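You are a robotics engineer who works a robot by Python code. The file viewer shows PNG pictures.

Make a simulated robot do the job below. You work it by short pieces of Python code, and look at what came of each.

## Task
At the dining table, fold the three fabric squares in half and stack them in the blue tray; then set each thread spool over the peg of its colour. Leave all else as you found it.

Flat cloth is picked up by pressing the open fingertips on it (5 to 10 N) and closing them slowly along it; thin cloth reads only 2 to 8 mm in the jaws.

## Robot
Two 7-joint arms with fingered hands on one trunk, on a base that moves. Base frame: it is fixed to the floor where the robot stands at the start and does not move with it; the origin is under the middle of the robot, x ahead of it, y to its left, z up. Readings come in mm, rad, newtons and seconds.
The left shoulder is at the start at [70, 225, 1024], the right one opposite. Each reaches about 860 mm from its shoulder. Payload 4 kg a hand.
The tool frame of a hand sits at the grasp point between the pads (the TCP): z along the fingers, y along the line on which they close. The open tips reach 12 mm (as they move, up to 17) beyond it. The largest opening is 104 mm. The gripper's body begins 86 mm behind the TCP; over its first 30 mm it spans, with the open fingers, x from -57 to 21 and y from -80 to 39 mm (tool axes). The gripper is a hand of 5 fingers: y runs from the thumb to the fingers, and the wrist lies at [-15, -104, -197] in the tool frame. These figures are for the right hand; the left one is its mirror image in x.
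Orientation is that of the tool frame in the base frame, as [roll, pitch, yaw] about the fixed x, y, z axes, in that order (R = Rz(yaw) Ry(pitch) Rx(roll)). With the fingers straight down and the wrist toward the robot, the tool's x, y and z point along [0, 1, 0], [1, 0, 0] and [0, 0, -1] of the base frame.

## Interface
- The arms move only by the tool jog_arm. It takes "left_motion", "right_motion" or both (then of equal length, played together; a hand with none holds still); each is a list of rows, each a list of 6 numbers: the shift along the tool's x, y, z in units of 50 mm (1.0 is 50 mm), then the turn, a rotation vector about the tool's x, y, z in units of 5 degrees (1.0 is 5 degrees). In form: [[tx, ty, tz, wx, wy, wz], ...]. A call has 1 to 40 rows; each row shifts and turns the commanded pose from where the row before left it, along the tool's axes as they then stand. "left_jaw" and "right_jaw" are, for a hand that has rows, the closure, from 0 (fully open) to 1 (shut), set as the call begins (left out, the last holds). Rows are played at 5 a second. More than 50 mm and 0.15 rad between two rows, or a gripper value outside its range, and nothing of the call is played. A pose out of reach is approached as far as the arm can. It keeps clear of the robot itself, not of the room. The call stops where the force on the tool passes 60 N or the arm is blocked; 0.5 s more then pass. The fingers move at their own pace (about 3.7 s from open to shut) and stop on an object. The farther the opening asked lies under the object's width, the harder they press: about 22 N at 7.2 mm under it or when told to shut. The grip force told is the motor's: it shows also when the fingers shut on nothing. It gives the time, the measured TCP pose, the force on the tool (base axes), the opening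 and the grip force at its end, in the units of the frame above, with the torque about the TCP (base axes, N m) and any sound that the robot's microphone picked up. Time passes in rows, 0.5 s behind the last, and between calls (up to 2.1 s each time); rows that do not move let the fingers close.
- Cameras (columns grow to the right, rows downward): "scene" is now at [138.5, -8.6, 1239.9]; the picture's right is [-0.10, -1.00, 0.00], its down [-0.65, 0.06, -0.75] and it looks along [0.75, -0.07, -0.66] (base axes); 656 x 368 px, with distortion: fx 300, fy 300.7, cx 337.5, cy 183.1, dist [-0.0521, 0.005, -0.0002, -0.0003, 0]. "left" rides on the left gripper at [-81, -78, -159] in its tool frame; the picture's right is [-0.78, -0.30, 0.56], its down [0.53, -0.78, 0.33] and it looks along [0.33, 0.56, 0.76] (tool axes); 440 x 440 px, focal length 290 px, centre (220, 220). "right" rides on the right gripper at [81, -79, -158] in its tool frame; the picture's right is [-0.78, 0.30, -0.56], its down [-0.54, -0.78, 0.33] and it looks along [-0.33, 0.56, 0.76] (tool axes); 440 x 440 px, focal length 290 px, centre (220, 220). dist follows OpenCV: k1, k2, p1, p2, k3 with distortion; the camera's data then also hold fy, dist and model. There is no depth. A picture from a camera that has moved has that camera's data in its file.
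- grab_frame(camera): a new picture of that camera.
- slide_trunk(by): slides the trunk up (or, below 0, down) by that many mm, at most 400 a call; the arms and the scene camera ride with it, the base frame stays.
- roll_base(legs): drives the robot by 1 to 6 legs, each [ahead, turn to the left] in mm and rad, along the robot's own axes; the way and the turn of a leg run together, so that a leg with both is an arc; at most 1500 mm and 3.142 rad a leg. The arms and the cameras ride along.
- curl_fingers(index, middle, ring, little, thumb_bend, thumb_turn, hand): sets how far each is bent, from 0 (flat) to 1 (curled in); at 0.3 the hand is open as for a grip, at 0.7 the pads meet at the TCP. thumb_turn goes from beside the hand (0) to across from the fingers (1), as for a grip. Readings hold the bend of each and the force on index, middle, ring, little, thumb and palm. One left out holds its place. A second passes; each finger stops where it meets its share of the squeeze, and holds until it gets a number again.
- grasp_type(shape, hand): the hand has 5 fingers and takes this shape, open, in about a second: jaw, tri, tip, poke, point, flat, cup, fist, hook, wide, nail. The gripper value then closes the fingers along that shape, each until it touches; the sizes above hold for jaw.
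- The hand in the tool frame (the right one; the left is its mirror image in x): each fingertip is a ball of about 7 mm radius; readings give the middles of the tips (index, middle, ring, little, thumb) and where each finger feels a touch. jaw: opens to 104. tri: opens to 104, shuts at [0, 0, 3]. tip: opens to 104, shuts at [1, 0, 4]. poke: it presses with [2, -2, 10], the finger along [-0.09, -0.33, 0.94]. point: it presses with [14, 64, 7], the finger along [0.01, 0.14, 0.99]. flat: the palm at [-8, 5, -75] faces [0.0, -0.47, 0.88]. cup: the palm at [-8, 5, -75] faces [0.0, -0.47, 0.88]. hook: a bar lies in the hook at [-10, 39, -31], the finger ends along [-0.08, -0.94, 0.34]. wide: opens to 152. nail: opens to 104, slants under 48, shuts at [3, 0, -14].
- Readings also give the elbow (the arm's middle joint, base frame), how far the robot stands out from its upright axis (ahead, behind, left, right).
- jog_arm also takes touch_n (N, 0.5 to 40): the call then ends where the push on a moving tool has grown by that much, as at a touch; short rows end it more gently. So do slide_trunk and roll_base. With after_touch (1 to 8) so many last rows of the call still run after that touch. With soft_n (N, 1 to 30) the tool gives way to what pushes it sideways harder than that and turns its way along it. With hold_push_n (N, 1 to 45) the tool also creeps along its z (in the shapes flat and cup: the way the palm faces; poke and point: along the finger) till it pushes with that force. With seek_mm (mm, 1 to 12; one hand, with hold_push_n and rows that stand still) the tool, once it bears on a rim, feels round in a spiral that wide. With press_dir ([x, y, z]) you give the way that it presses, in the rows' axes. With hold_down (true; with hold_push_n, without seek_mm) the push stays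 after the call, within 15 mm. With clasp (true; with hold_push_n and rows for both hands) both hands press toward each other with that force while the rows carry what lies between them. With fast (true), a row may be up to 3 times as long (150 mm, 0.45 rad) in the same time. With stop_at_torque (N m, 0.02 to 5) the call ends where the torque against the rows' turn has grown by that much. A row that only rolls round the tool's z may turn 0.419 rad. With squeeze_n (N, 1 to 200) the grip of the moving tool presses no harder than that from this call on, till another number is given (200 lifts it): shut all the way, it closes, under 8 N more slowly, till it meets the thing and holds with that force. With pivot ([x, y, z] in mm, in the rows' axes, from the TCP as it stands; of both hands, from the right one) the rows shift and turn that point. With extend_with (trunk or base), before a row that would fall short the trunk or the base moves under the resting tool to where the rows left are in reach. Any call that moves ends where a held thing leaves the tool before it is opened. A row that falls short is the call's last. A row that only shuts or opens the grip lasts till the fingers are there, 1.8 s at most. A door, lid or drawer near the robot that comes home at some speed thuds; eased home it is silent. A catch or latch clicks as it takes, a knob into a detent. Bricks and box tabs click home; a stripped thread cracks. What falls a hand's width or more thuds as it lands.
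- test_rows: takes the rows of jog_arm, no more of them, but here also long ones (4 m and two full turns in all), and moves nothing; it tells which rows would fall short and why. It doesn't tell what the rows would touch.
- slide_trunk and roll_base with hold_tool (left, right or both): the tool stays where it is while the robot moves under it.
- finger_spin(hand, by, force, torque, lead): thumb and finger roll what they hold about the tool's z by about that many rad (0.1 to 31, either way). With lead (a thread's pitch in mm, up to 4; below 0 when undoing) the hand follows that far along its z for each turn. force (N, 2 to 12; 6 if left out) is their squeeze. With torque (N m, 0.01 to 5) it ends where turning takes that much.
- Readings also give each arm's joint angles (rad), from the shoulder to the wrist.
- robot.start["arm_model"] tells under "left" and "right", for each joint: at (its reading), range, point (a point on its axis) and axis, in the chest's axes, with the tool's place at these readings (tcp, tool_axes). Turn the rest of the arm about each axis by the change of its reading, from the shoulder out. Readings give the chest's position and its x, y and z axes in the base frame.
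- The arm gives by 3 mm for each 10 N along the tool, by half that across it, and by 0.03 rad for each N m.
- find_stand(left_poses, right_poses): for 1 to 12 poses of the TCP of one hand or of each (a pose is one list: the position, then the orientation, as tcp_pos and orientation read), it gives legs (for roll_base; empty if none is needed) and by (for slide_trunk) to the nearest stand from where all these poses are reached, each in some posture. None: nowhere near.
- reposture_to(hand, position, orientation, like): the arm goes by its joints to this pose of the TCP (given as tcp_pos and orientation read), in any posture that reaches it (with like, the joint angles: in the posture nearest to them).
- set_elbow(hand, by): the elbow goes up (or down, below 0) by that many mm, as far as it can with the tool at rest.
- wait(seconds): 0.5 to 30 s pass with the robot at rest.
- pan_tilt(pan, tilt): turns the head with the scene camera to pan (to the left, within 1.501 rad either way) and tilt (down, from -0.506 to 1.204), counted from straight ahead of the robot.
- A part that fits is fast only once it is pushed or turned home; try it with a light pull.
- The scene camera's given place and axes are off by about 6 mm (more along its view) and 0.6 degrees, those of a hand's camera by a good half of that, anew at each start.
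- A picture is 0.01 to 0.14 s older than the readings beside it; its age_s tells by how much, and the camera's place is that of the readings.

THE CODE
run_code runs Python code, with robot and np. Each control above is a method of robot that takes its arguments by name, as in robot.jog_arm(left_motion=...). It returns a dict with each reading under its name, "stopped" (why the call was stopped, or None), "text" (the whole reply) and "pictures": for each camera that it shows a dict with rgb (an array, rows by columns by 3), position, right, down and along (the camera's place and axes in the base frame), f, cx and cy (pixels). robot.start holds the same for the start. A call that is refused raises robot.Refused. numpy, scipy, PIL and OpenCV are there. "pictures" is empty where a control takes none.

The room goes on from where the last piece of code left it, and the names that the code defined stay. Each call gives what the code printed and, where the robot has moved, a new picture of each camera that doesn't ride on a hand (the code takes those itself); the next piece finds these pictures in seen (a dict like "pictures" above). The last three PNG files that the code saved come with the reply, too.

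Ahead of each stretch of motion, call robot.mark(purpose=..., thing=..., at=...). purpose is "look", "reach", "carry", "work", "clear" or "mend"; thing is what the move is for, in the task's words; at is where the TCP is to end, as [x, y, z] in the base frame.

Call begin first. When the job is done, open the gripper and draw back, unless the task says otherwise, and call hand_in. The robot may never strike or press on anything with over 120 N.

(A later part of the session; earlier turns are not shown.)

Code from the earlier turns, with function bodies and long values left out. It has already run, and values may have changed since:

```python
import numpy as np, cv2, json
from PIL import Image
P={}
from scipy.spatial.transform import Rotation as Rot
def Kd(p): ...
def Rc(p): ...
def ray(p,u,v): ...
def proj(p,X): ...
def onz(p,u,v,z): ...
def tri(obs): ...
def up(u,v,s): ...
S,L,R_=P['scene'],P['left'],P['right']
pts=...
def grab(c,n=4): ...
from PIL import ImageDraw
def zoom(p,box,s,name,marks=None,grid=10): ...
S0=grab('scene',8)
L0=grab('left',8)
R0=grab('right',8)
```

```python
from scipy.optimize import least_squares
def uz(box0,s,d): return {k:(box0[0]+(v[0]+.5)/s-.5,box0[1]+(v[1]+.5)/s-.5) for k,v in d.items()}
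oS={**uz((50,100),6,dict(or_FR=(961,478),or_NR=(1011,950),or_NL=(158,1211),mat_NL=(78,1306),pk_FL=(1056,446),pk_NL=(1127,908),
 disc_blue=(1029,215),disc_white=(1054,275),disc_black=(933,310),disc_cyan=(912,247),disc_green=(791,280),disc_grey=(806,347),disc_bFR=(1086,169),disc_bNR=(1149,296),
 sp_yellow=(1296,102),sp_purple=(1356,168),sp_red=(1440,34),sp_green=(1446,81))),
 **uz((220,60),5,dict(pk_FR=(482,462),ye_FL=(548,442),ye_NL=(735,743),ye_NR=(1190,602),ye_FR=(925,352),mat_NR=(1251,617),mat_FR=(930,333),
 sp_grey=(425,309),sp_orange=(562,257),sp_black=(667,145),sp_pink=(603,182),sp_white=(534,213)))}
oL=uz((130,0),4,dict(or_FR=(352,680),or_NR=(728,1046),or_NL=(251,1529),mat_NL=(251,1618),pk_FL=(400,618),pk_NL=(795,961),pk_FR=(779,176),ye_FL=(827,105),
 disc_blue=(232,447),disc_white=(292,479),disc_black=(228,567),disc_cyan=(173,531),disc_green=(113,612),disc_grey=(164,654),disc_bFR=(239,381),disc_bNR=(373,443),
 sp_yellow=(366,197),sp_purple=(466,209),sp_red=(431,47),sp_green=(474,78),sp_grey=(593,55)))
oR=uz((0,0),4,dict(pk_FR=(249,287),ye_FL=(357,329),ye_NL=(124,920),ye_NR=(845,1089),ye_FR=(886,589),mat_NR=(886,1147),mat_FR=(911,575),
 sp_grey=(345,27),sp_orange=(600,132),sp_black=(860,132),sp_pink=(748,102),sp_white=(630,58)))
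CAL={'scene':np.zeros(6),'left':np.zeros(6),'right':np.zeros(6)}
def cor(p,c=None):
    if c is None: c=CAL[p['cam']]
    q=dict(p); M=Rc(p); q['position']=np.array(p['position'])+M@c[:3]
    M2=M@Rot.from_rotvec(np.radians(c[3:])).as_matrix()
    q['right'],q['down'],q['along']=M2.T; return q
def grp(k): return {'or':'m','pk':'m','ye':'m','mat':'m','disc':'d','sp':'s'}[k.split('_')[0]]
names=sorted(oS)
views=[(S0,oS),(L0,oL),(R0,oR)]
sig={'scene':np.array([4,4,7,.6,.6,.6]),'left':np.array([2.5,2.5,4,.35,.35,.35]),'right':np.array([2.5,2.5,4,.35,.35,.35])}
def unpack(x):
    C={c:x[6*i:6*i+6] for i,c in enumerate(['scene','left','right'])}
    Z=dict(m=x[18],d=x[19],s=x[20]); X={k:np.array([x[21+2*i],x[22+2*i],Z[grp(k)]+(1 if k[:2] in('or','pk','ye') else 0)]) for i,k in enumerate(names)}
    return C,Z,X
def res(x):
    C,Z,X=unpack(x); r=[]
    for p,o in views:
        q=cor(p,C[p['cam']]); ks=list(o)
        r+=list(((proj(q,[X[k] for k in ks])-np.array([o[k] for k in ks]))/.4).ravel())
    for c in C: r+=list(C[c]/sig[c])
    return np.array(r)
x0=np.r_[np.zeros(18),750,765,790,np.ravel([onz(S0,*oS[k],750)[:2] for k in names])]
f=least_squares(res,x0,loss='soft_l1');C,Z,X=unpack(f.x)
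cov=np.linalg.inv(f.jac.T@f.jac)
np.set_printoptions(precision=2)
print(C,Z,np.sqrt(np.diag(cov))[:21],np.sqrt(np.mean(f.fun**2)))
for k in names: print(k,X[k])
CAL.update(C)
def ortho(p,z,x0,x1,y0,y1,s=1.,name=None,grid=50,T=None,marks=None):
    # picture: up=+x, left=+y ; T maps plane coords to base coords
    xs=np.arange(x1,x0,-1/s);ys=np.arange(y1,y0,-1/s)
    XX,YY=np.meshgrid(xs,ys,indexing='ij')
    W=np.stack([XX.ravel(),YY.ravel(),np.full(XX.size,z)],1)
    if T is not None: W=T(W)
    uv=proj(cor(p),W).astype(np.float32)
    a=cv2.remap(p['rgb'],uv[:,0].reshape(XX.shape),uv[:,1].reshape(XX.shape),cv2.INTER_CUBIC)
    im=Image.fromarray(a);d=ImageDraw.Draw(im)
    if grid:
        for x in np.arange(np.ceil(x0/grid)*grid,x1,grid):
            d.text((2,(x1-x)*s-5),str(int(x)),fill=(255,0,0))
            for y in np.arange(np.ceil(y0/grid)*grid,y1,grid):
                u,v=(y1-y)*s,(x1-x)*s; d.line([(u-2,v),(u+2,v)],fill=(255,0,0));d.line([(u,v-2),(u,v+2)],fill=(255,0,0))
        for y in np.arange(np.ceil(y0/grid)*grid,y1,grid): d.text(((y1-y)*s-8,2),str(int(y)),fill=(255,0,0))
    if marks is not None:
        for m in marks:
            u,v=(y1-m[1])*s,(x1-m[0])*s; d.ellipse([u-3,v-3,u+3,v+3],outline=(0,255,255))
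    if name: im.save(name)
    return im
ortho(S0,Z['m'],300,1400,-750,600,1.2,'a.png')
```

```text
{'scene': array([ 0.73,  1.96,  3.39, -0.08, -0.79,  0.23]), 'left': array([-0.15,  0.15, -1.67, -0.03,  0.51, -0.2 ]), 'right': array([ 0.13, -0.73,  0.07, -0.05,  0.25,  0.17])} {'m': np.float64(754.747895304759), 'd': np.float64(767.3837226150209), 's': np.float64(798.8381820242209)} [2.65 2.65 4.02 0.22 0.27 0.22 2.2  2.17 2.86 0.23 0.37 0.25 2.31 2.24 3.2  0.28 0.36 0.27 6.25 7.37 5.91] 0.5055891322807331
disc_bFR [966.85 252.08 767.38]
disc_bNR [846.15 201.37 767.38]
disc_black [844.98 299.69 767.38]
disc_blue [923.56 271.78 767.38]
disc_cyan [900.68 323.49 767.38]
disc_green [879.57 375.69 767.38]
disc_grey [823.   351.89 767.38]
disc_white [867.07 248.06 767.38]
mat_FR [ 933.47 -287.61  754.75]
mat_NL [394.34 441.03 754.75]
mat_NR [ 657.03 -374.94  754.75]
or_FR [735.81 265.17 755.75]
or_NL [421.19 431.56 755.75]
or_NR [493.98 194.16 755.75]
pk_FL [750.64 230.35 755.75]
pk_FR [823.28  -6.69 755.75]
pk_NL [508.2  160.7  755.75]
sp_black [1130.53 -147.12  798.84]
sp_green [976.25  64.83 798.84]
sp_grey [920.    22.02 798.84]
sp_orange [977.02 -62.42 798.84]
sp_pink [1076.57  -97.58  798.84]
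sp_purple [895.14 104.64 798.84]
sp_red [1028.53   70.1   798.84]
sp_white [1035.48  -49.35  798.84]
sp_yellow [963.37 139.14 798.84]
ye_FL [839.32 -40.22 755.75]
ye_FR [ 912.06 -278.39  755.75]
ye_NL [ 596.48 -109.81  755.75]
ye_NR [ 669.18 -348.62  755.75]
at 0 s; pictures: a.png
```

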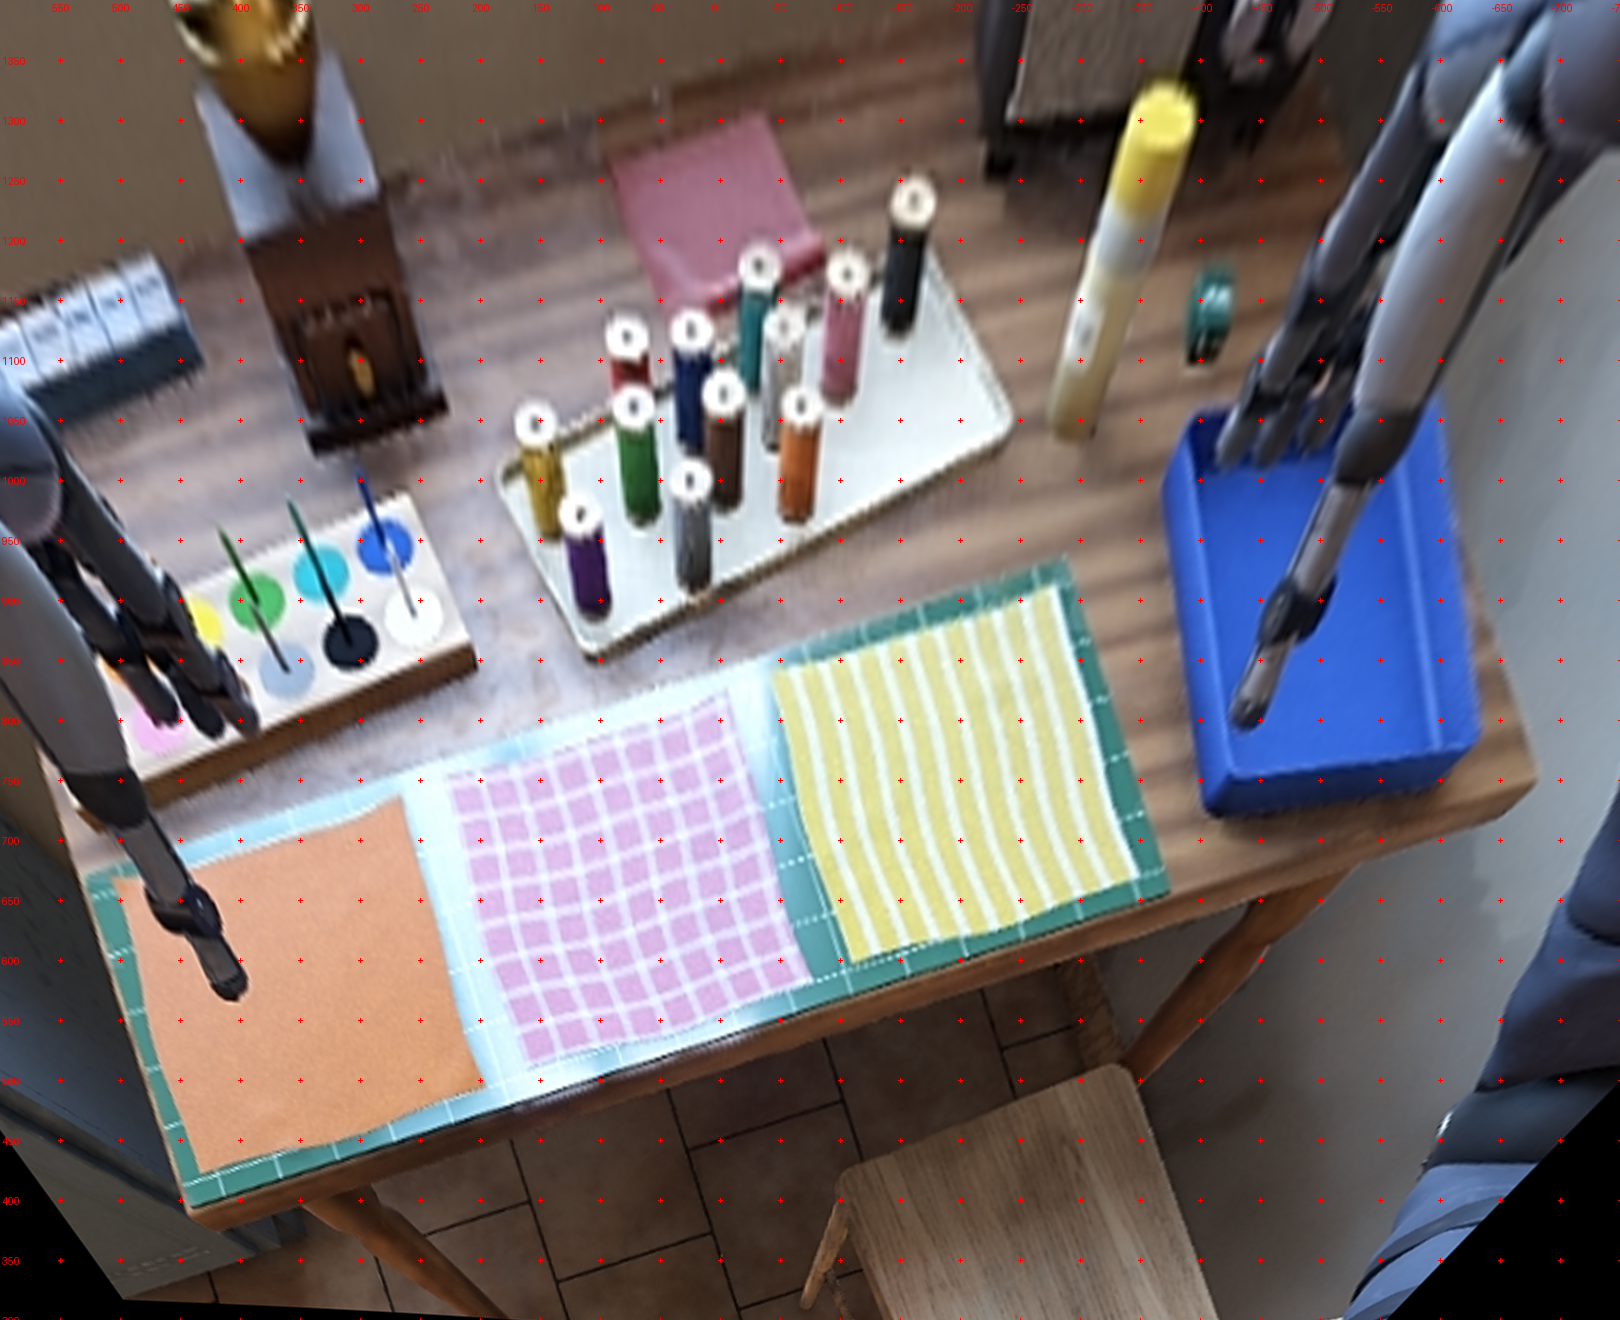

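```python
robot.mark(purpose='look',thing='chair and floor beside the dining table',at=[559,-243,980])
r=robot.pan_tilt(pan=-0.6,tilt=1.2)
print(r['text'])
S1=grab('scene',4)
zoom(S1,(0,0,656,368),3,'a.png',grid=20)
```

```text
time: 1.3
left_tcp_pos: [437.6, 214.4, 979.8]
left_orientation: [3.14, 0.0, 1.571]
left_wrist_force: [-0.5, 0.3, -0.1]
left_wrist_torque: [-0.06, -0.08, 0.02]
left_gripper_width: 103.7
left_gripper_force: 0.1
left_shape: jaw
left_bend: [0.3, 0.3, 0.3, 0.3, 0.3, 0.97]
left_finger forces: [0.0, 0.1, 0.0, 0.1, 0.0, 0.0]
left_fingertips: [[-6.6, 57.9, 2.7], [10.9, 59.0, 3.2], [27.9, 59.2, 0.7], [42.5, 56.3, -19.6], [-0.4, -59.0, 1.4]]
left_joint angles: [1.326, 0.874, -0.66, 2.281, 1.241, -2.011, 1.079]
left_elbow: [289.0, 470.0, 986.0]
right_tcp_pos: [559.2, -243.5, 980.6]
right_orientation: [3.14, 0.0, 1.572]
right_wrist_force: [-0.2, 0.3, 0.0]
right_wrist_torque: [-0.04, -0.03, -0.01]
right_gripper_width: 103.7
right_gripper_force: 0.0
right_shape: jaw
right_bend: [0.3, 0.3, 0.3, 0.3, 0.3, 0.97]
right_finger forces: [0.1, 0.0, 0.0, 0.0, 0.0, 0.0]
right_fingertips: [[6.1, 58.6, 3.1], [-11.5, 59.5, 3.7], [-27.3, 58.6, -0.4], [-43.3, 56.8, -18.5], [0.7, -59.4, 1.7]]
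right_joint angles: [1.223, 0.681, -0.55, 1.859, 0.911, -1.946, 0.653]
right_elbow: [323.0, -425.0, 951.0]
trunk travel left (down, up): [-519.0, 421.0]
robot x, y, heading: [-0.3, 1.2, -0.001]
stands out: [640.0, 270.0, 550.0, 500.0]
chest position: [0.2, 0.0, 1024.0]
chest axes: [[1.0, 0.0, -0.0002], [0.0, 1.0, 0.0], [0.0002, 0.0, 1.0]]
head pan, tilt: [-0.599, 1.199]
at 1 s; pictures: scene, a.png
```

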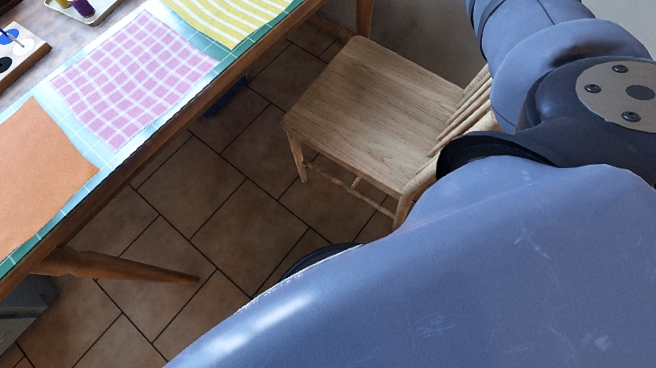

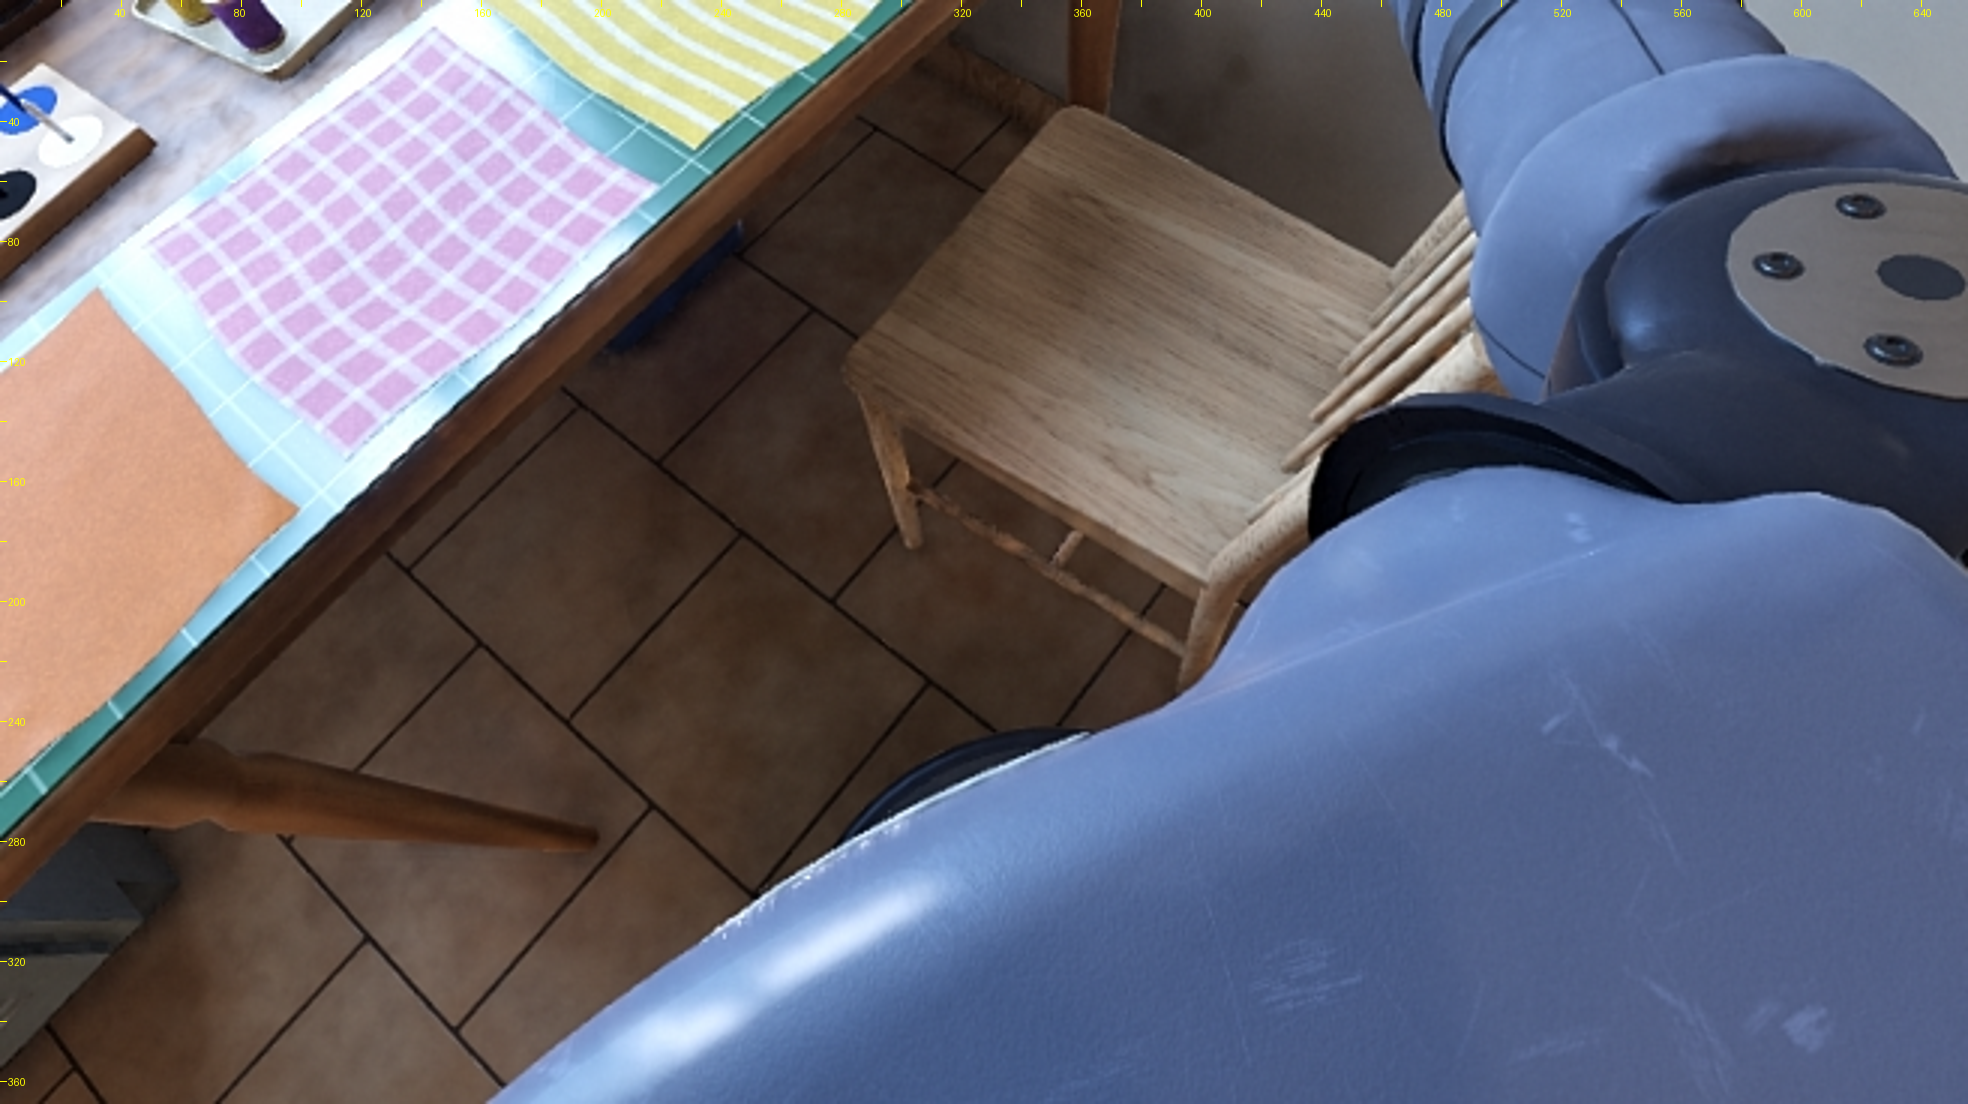

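```python
s0,s1,r0=cor(S0),cor(S1),cor(R0)
print(S1['position'])
th=np.arctan2(657.03-394.34,441.03+374.94);print(np.degrees(th))
N=np.array([np.cos(th),np.sin(th),0]);Tt=np.array([-np.sin(th),np.cos(th),0])
def nt(X): X=np.array(X);return np.array([X[:2]@N[:2],X[:2]@Tt[:2]]+([X[2]] if len(X)>2 else []))
def xy(n,t,z=0): return N*n+Tt*t+np.array([0,0,z])
def show(k,X): print(k,X.round(),'nt',nt(X).round())
show('chair FL foot',onz(s1,*up(912,546,3),0)); show('  (S0)',onz(s0,*up(1117,1038,3),0))
for z in (430,450,470):
    show('seat FL',onz(s1,*up(845,358,3),z));show('seat FR',onz(s1,*up(1072,104,3),z));show('seat BL',onz(s1,*up(1208,582,3),z));show('seat BR',onz(s1,*up(1392,268,3),z))
X,e=tri([(s0,*up(1440,690,3)),(r0,*up(426,600,2))]);show('seat FR tri',X)
show('table leg foot',onz(s1,*up(592,840,3),0))
show('blue thing',onz(s1,*up(612,352,3),0));show('blue thing',onz(s1,*up(742,245,3),0))
show('wall foot',onz(s1,*up(1000,118,3),0));show('wall foot',onz(s1,*up(920,65,3),0))
show('cabinet corner',onz(s1,*up(180,880,3),0))
for z in (100,200,300):
    print(z,[ (onz(s1,*up(u,v,3),z).round()[:2],np.linalg.norm(onz(s1,*up(u,v,3),z)[:2]).round()) for u,v in [(845,836),(900,778),(970,738),(1050,727)]])
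for k,(u,v) in dict(tblNL=(182,963),tblNR=(1678,465)).items(): show(k,onz(s0,*up(u,v,3),752))
for k in ['or_NL','or_NR','or_FR','pk_NL','pk_FL','pk_FR','ye_NL','ye_FL','ye_FR','ye_NR']: show(k,unpack(f.x)[2][k])
def TT(W): return W[:,:1]*N+W[:,1:2]*Tt+W[:,2:3]*np.array([0,0,1.])
ortho(S0,755,450,1250,-950,420,1.3,'a.png',T=TT)
ortho(S1,0,-300,1250,-1100,600,.8,'b.png',T=TT,grid=100)
```

```text
[  98.2  -32.7 1203.7]
17.845228539770307
chair FL foot [ 580. -165.    0.] nt [ 501. -334.    0.]
  (S0) [ 578. -169.    0.] nt [ 499. -338.    0.]
seat FL [ 618. -169.  430.] nt [ 536. -350.  430.]
seat FR [ 767. -558.  430.] nt [ 559. -766.  430.]
seat BL [ 225. -320.  430.] nt [ 116. -373.  430.]
seat BR [ 387. -700.  430.] nt [ 154. -785.  430.]
seat FL [ 605. -166.  450.] nt [ 525. -343.  450.]
seat FR [ 749. -544.  450.] nt [ 547. -747.  450.]
seat BL [ 222. -312.  450.] nt [ 115. -365.  450.]
seat BR [ 379. -683.  450.] nt [ 152. -766.  450.]
seat FL [ 591. -162.  470.] nt [ 513. -335.  470.]
seat FR [ 732. -530.  470.] nt [ 534. -729.  470.]
seat BL [ 218. -305.  470.] nt [ 114. -357.  470.]
seat BR [ 372. -665.  470.] nt [ 150. -747.  470.]
seat FR tri [ 750. -537.  448.] nt [ 549. -741.  448.]
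table leg foot [470. 397.   0.] nt [568. 234.   0.]
blue thing [1136.   56.    0.] nt [1098. -295.    0.]
blue thing [1202. -215.    0.] nt [1078. -573.    0.]
wall foot [1187. -726.    0.] nt [  907. -1055.     0.]
wall foot [1382. -679.    0.] nt [ 1107. -1070.     0.]
cabinet corner [732. 894.   0.] nt [971. 626.   0.]
100 [(array([274., 106.]), np.float64(294.0)), (array([294.,  17.]), np.float64(295.0)), (array([287., -79.]), np.float64(298.0)), (array([ 243., -167.]), np.float64(295.0))]
200 [(array([258.,  93.]), np.float64(274.0)), (array([276.,  12.]), np.float64(277.0)), (array([270., -75.]), np.float64(280.0)), (array([ 230., -155.]), np.float64(277.0))]
300 [(array([242.,  81.]), np.float64(255.0)), (array([258.,   8.]), np.float64(259.0)), (array([252., -71.]), np.float64(262.0)), (array([ 216., -143.]), np.float64(259.0))]
tblNL [389. 444. 752.] nt [507. 303. 752.]
tblNR [ 748. -681.  752.] nt [ 504. -878.  752.]
or_NL [421. 432. 756.] nt [533. 282. 756.]
or_NR [494. 194. 756.] nt [530.  33. 756.]
or_FR [736. 265. 756.] nt [782.  27. 756.]
pk_NL [508. 161. 756.] nt [533.  -3. 756.]
pk_FL [751. 230. 756.] nt [785. -11. 756.]
pk_FR [823.  -7. 756.] nt [ 782. -259.  756.]
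ye_NL [ 596. -110.  756.] nt [ 534. -287.  756.]
ye_FL [839. -40. 756.] nt [ 787. -295.  756.]
ye_FR [ 912. -278.  756.] nt [ 783. -544.  756.]
ye_NR [ 669. -349.  756.] nt [ 530. -537.  756.]
at 1 s; pictures: a.png, b.png
```

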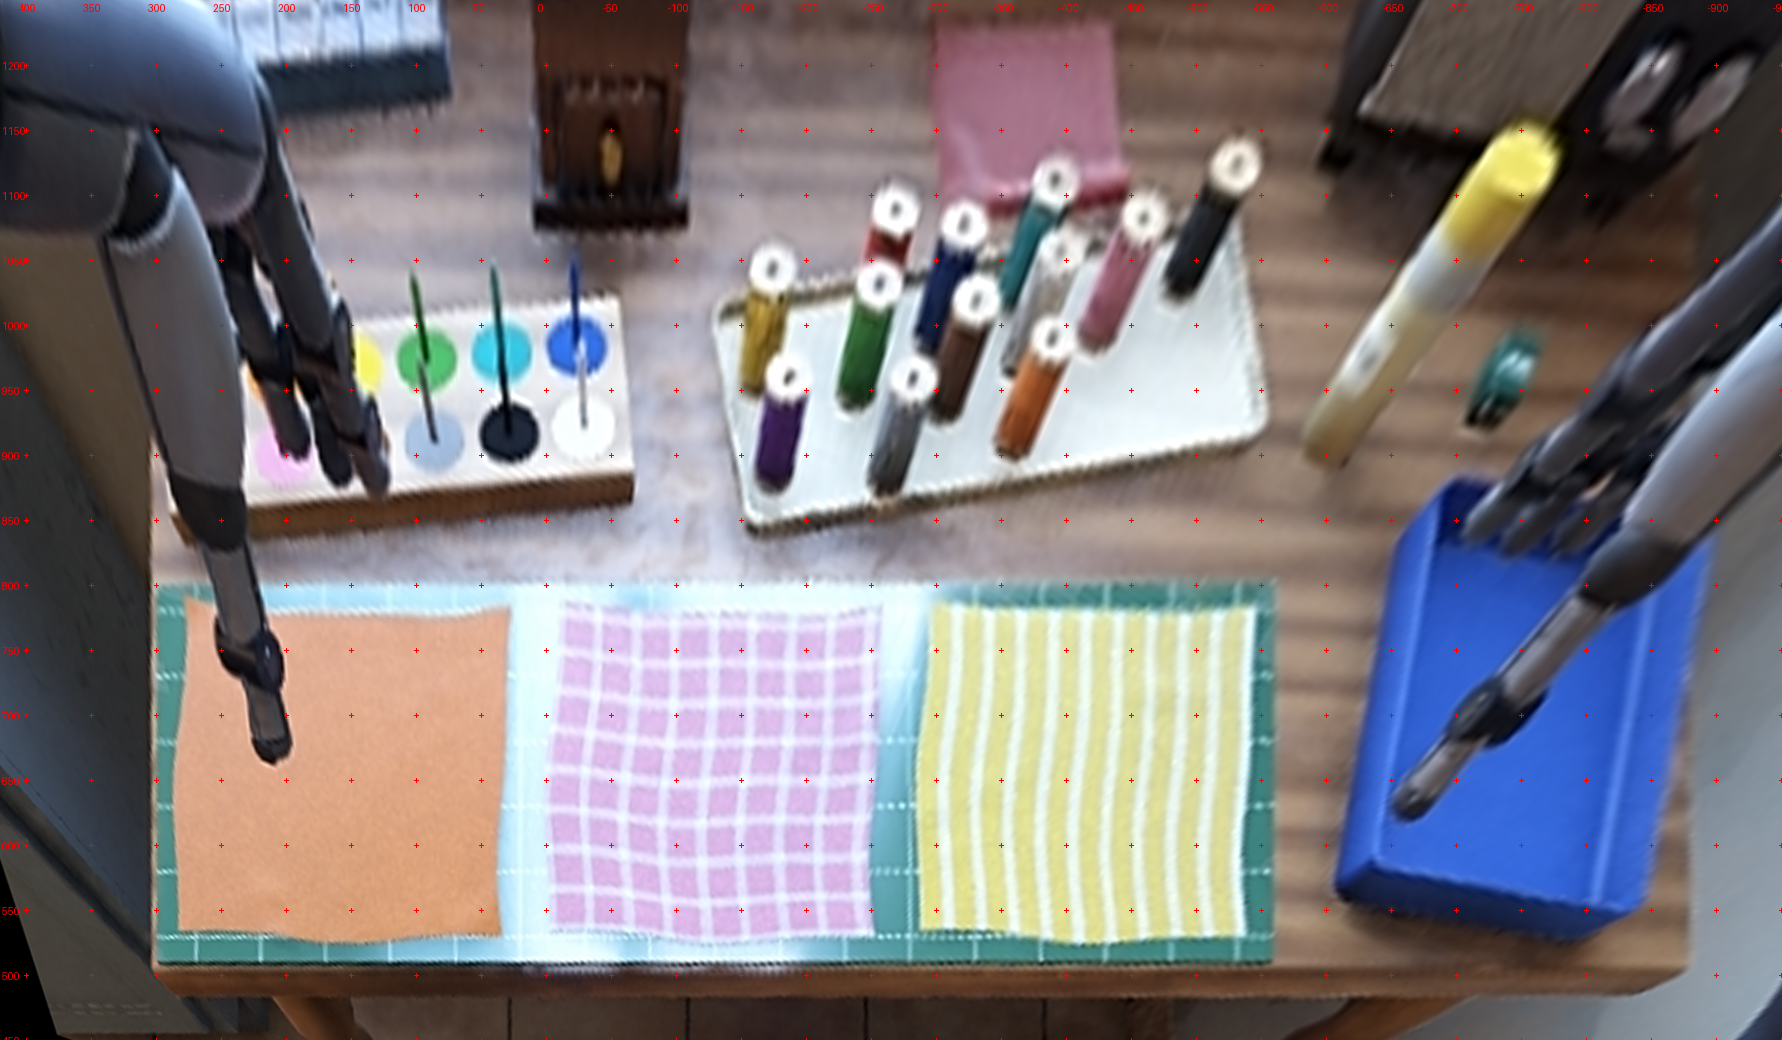

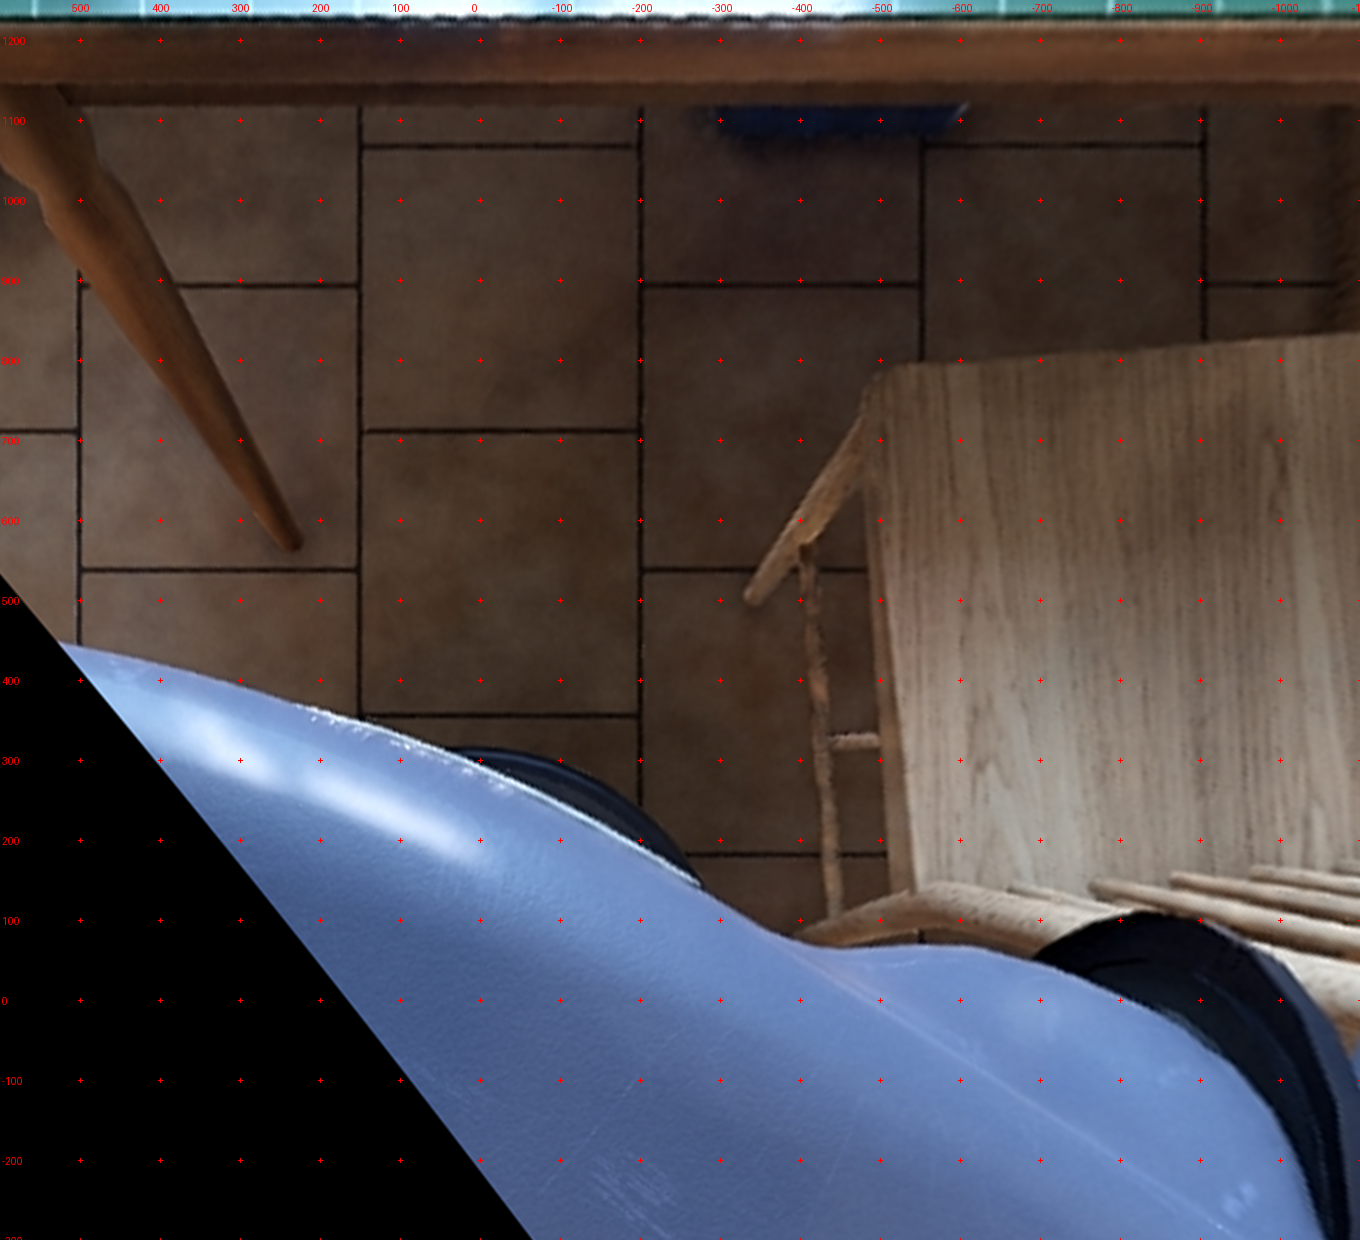

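```python
AM=robot.start['arm_model']
def fk(h,q,full=False):
    m=AM[h]; Rm=np.eye(3); t=np.zeros(3); pts=[];axs=[]
    for i in range(7):
        a=np.array(m['axis'][i]);a=a/np.linalg.norm(a);p=np.array(m['point'][i])
        pts.append(Rm@p+t);axs.append(Rm@a)
        Ri=Rot.from_rotvec(a*(q[i]-m['at'][i])).as_matrix()
        t=t+Rm@(p-Ri@p);Rm=Rm@Ri
    P_=Rm@np.array(m['tcp'])+t; A=Rm@np.array(m['tool_axes']).T
    return (P_,A,np.array(pts),np.array(axs)) if full else (P_,A)
def ik(h,p,A,q0=None,it=60):
    m=AM[h];lo,hi=np.array(m['range']).T; q=np.array(m['at'] if q0 is None else q0,float)
    for k in range(it):
        P_,B,pts,axs=fk(h,q,True)
        e=np.r_[p-P_,200*Rot.from_matrix(A@B.T).as_rotvec()]
        if np.linalg.norm(e)<.5: break
        J=np.r_[np.cross(axs,P_-pts).T,200*axs.T]
        for _ in range(3):
            dq=J.T@np.linalg.solve(J@J.T+200*np.eye(6),e)
            bad=((q>=hi-.021)&(dq>0))|((q<=lo+.021)&(dq<0))
            if not bad.any(): break
            J[:,bad]=0
        dq*=min(1,.3/np.abs(dq).max()); q=np.clip(q+dq,lo+.02,hi-.02)
    return q,np.linalg.norm(e),pts[3]
def Rz(a): return Rot.from_euler('z',a,degrees=True).as_matrix()
D0=np.array([[0,1,0],[1,0,0],[0,0,-1.]]).T
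def ori(yaw,tilt=0,roll=0):
    # yaw from the table's normal (deg); tilt>0: fingers point forward (along tool y); roll>0: fingers point to the left (tool x)
    return Rz(np.degrees(th)+yaw)@D0@Rot.from_euler('x',-tilt,degrees=True).as_matrix()@Rot.from_euler('y',roll,degrees=True).as_matrix()
print(ori(-np.degrees(th),20,0).T,ori(-np.degrees(th),0,20).T)
def reach(h,st,ntz,A,q0=None):
    n,t,hd,cz=st; B=Rz(np.degrees(th)+hd); o=xy(n,t,cz)
    q,e,el=ik(h,B.T@(xy(*ntz)-o),B.T@A,q0); return q,e,nt(B@el+o)
for h in AM:
    P_,A,pts,axs=fk(h,AM[h]['at'],True)
    print(h,[round(np.linalg.norm(fk(h,np.r_[AM[h]['at'][:3],q4,AM[h]['at'][4:]],True)[2][5]-pts[1])) for q4 in (.04,.3,.6,1,2.5)],A.T@(pts[5]-P_),A.T@(pts[6]-P_))
zoom(S0,(410,85,570,185),9,'a.png')
ortho(S0,781,500,900,-900,-560,2.5,'b.png',T=TT,grid=20)
```

```text
[[ 0.    1.    0.  ]
 [ 0.94  0.    0.34]
 [ 0.34  0.   -0.94]] [[ 0.    0.94  0.34]
 [ 1.    0.    0.  ]
 [ 0.    0.34 -0.94]]
left [641, 639, 623, 581, 240] [  14.97 -104.52 -197.29] [  15.03  -71.4  -153.33]
right [641, 639, 623, 581, 240] [ -14.99 -104.5  -197.21] [ -15.04  -71.36 -153.27]
at 1 s; pictures: a.png, b.png
```

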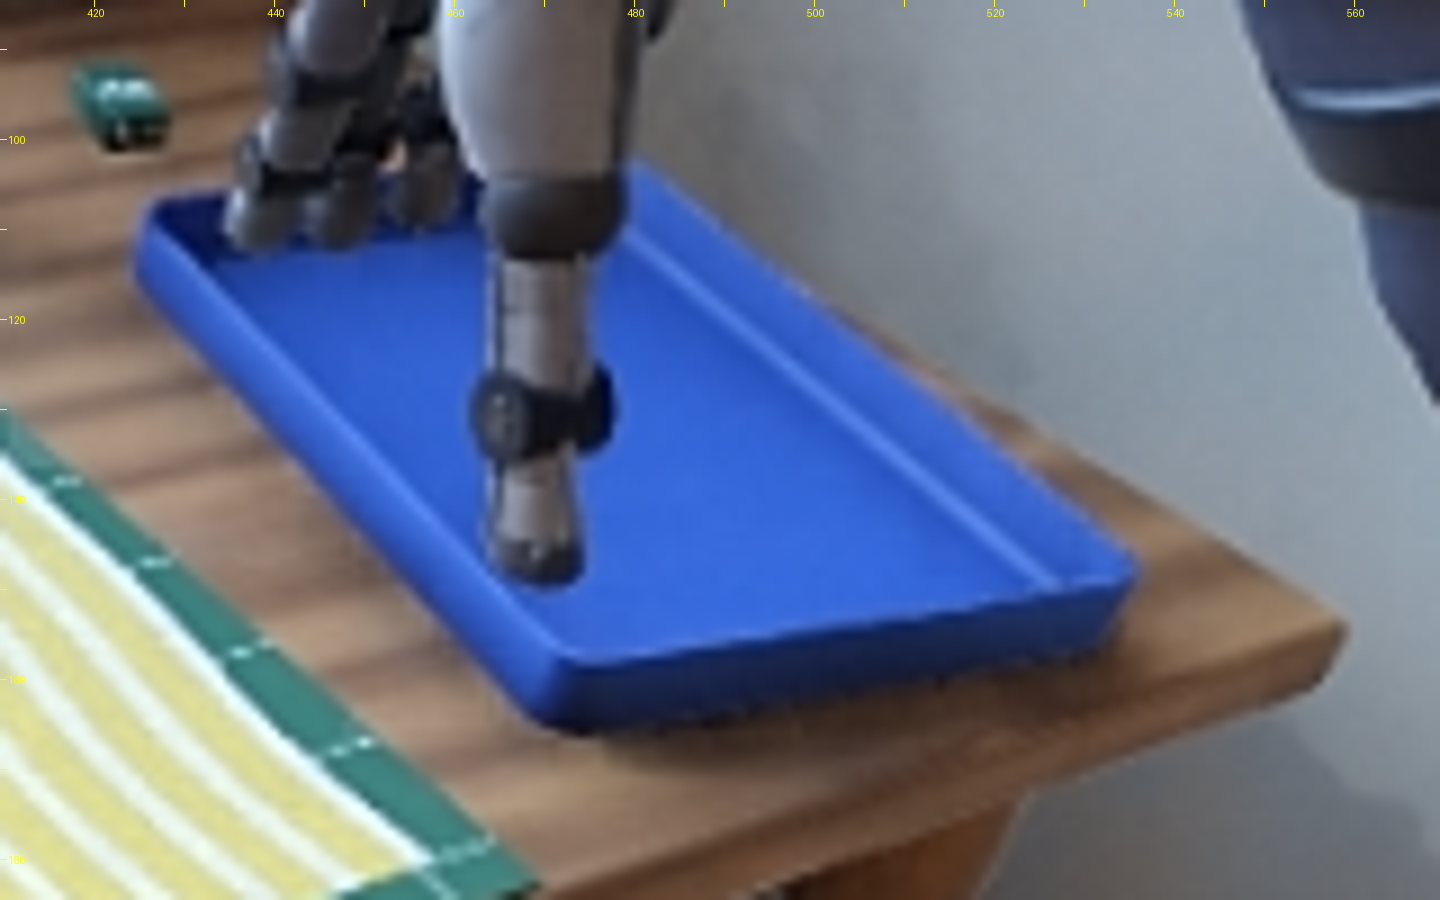

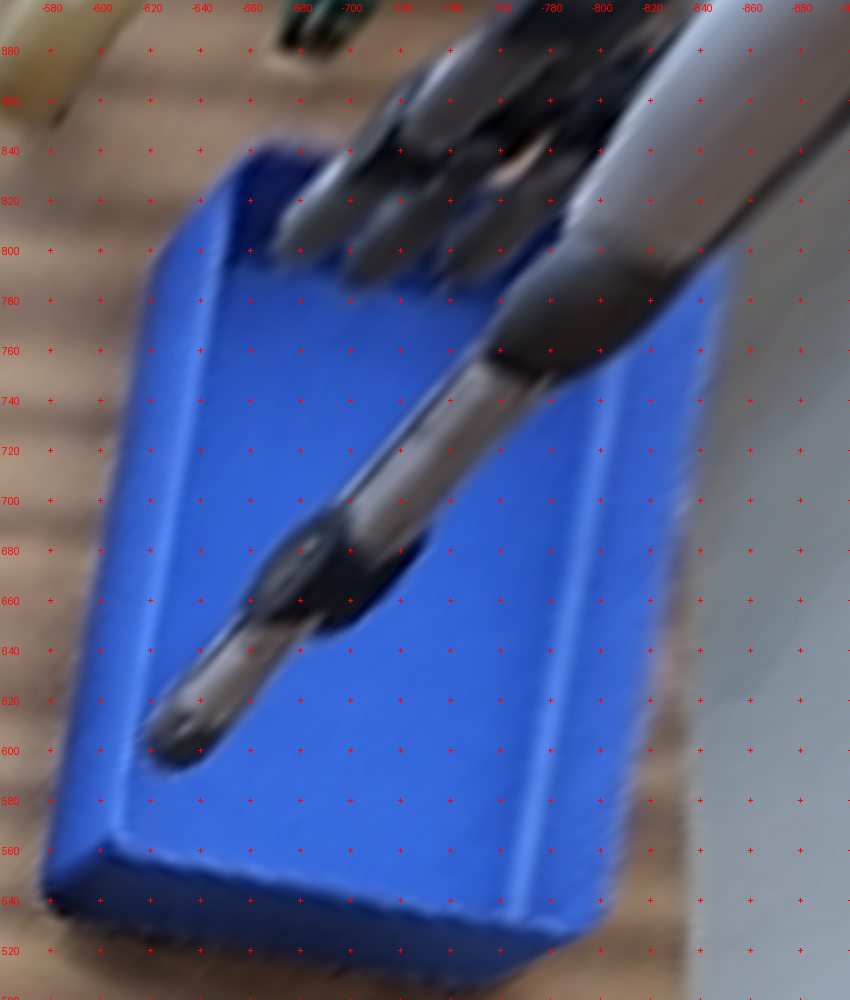

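```python
l0=cor(L0)
X,e=tri([(s0,*up(1204,241,3)),(r0,*up(1097,320,4))]);show('bottle top',X);print(e)
show('bottle foot near',onz(s0,*up(1196,334,3),752));show('bottle foot near',onz(r0,*up(975,468,4),752))
show('grinder knob',tri([(s0,*up(702,172,3)),(l0,*up(264,2,2))])[0])
show('grinder bowl',tri([(s0,*up(645,237,3)),(l0,*up(263,97,2))])[0])
for u,v in [(295,1008),(150,1052),(5,1098)]: show('fridge foot',onz(s0,*up(u,v,3),0))
for u,v in [(335,738),(100,880)]: show('fridge foot L',onz(l0,*up(u,v,2),0))
def boxpts(c,w,h,d0,d1):
    M=Rc(c);return np.array([c['position']+M@np.array([a*w/2,b*h/2,d]) for a in(-1,1) for b in(-1,1) for d in (d0,d1)])
mk=np.r_[proj(s0,boxpts(L0,42,42,-25,-1)),proj(s0,[L0['position']])]
zoom(S0,(70,50,160,130),10,'a.png',marks=mk)
mk=np.r_[proj(s0,boxpts(R0,42,42,-25,-1)),proj(s0,[R0['position']])]
zoom(S0,(410,0,620,100),8,'b.png',marks=mk)
TC=np.array([685,-728.]);ta=-10.3;U=np.array([np.cos(np.radians(ta)),np.sin(np.radians(ta))]);V=np.array([-U[1],U[0]])
def tray(u,v,z): return np.r_[TC+u*U+v*V,z]
for st in [(320,-42,-80,1074),(320,-42,-75,1074),(320,-42,-85,1074),(320,-42,-80,1124)]:
    print(st)
    for v,z,tl in [(-62,850,30),(-62,850,40),(30,770,15)]:
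        for h,u,ro in [('left',90,-5),('right',-90,15)]:
            A=ori(ta-90,tl,ro);p=tray(u,v,z)
            w=xy(*p)+A@np.array([15 if h=='left' else -15,-104.5,-197.2])
            sh=xy(st[0],st[1],st[3])+Rz(np.degrees(th)+st[2])@np.array([70,225 if h=='left' else -225,0])
            q,e,el=reach(h,st,p,A)
            print('  ',h,v,tl,'d',round(np.linalg.norm(w-sh)),'e',round(e,1),q,'elbow',el.round(),'wrist',nt(w).round())
```

```text
bottle top [1042. -287.  860.] nt [ 904. -593.  860.]
[0.3, 0.3]
bottle foot near [1040. -291.  752.] nt [ 901. -596.  752.]
bottle foot near [1041. -297.  752.] nt [ 900. -602.  752.]
grinder knob [1133.  235.  924.] nt [1150. -123.  924.]
grinder bowl [1093.  300.  874.] nt [1132.  -49.  874.]
fridge foot [702. 946.   0.] nt [958. 685.   0.]
fridge foot [ 653. 1122.    0.] nt [965. 868.   0.]
fridge foot [ 602. 1290.    0.] nt [ 969. 1044.    0.]
fridge foot L [ 642. 1145.    0.] nt [962. 894.   0.]
fridge foot L [ 585. 2083.    0.] nt [1195. 1804.    0.]
(320, -42, -80, 1074)
   left -62 30 d 627 e 0.1 [ 1.18  0.45 -0.67  0.54  1.62 -0.66 -0.86] elbow [ 734. -330.  973.] wrist [ 828. -626.  967.]
   right -62 30 d 628 e 0.4 [ 1.21 -0.38 -1.14  0.53 -0.22 -1.01  1.59] elbow [ 297. -405.  977.] wrist [ 554. -580.  959.]
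   left -62 40 d 620 e 0.2 [ 1.08  0.49 -0.65  0.64  1.92 -0.53 -1.11] elbow [ 744. -311.  947.] wrist [ 831. -609.  932.]
   right -62 40 d 627 e 0.3 [ 1.14 -0.38 -1.17  0.56 -0.48 -1.02  1.72] elbow [ 296. -397.  958.] wrist [ 557. -564.  926.]
   left 30 15 d 592 e 0.1 [ 0.98  0.67 -0.76  0.91  1.41 -0.77 -0.47] elbow [ 784. -265.  937.] wrist [ 838. -571.  931.]
   right 30 15 d 607 e 0.1 [ 1.04 -0.34 -1.13  0.78 -0.09 -1.21  1.56] elbow [ 283. -391.  927.] wrist [ 564. -524.  923.]
(320, -42, -75, 1074)
   left -62 30 d 645 e 2.8 [ 1.35  0.21 -0.6   0.13  1.72 -0.68 -1.18] elbow [ 695. -346. 1019.] wrist [ 828. -626.  967.]
   right -62 30 d 609 e 0.1 [ 1.14 -0.22 -1.06  0.76 -0.26 -1.13  1.54] elbow [ 283. -428.  951.] wrist [ 554. -580.  959.]
   left -62 40 d 638 e 0.5 [ 1.2   0.29 -0.6   0.35  1.96 -0.6  -1.32] elbow [ 715. -323.  974.] wrist [ 831. -609.  932.]
   right -62 40 d 608 e 0.4 [ 1.09 -0.22 -1.11  0.78 -0.49 -1.12  1.66] elbow [ 281. -421.  934.] wrist [ 557. -564.  926.]
   left 30 15 d 608 e 0.2 [ 1.06  0.51 -0.79  0.77  1.41 -0.78 -0.56] elbow [ 767. -269.  943.] wrist [ 838. -571.  931.]
   right 30 15 d 588 e 0.3 [ 1.   -0.21 -1.09  0.95 -0.1  -1.3   1.56] elbow [ 275. -410.  910.] wrist [ 564. -524.  923.]
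(320, -42, -85, 1074)
   left -62 30 d 611 e 0.1 [ 1.08  0.63 -0.67  0.74  1.6  -0.63 -0.72] elbow [ 756. -324.  958.] wrist [ 828. -626.  967.]
   right -62 30 d 647 e 19.7 [ 1.33 -0.38 -1.57  0.59  0.15 -0.95  1.75] elbow [ 268. -408. 1004.] wrist [ 554. -580.  959.]
   left -62 40 d 605 e 0.1 [ 0.98  0.66 -0.66  0.8   1.92 -0.48 -1.  ] elbow [ 763. -305.  939.] wrist [ 831. -609.  932.]
   right -62 40 d 645 e 19.5 [ 1.26 -0.38 -1.57  0.61 -0.12 -0.98  1.86] elbow [ 268. -403.  984.] wrist [ 557. -564.  926.]
   left 30 15 d 577 e 0.0 [ 0.89  0.82 -0.72  1.03  1.43 -0.75 -0.41] elbow [ 797. -263.  937.] wrist [ 838. -571.  931.]
   right 30 15 d 625 e 11.0 [ 1.23 -0.38 -1.57  0.73  0.31 -1.11  1.76] elbow [ 267. -399.  974.] wrist [ 564. -524.  923.]
(320, -42, -80, 1124)
   left -62 30 d 638 e 0.5 [ 1.17  0.38 -0.64  0.35  1.78 -0.63 -1.12] elbow [ 714. -341. 1018.] wrist [ 828. -626.  967.]
   right -62 30 d 639 e 5.3 [ 1.25 -0.38 -1.57  0.44  0.07 -0.93  1.82] elbow [ 299. -405. 1030.] wrist [ 554. -580.  959.]
   left -62 40 d 634 e 0.3 [ 1.07  0.41 -0.56  0.43  2.06 -0.58 -1.41] elbow [ 720. -324.  990.] wrist [ 831. -609.  932.]
   right -62 40 d 640 e 6.8 [ 1.18 -0.38 -1.57  0.46 -0.22 -0.97  1.95] elbow [ 298. -398. 1011.] wrist [ 557. -564.  926.]
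   left 30 15 d 606 e 0.0 [ 0.95  0.62 -0.79  0.79  1.51 -0.69 -0.62] elbow [ 770. -271.  974.] wrist [ 838. -571.  931.]
   right 30 15 d 621 e 0.4 [ 1.   -0.38 -1.18  0.63 -0.12 -1.09  1.65] elbow [ 293. -378.  969.] wrist [ 564. -524.  923.]
at 1 s; pictures: a.png, b.png
```

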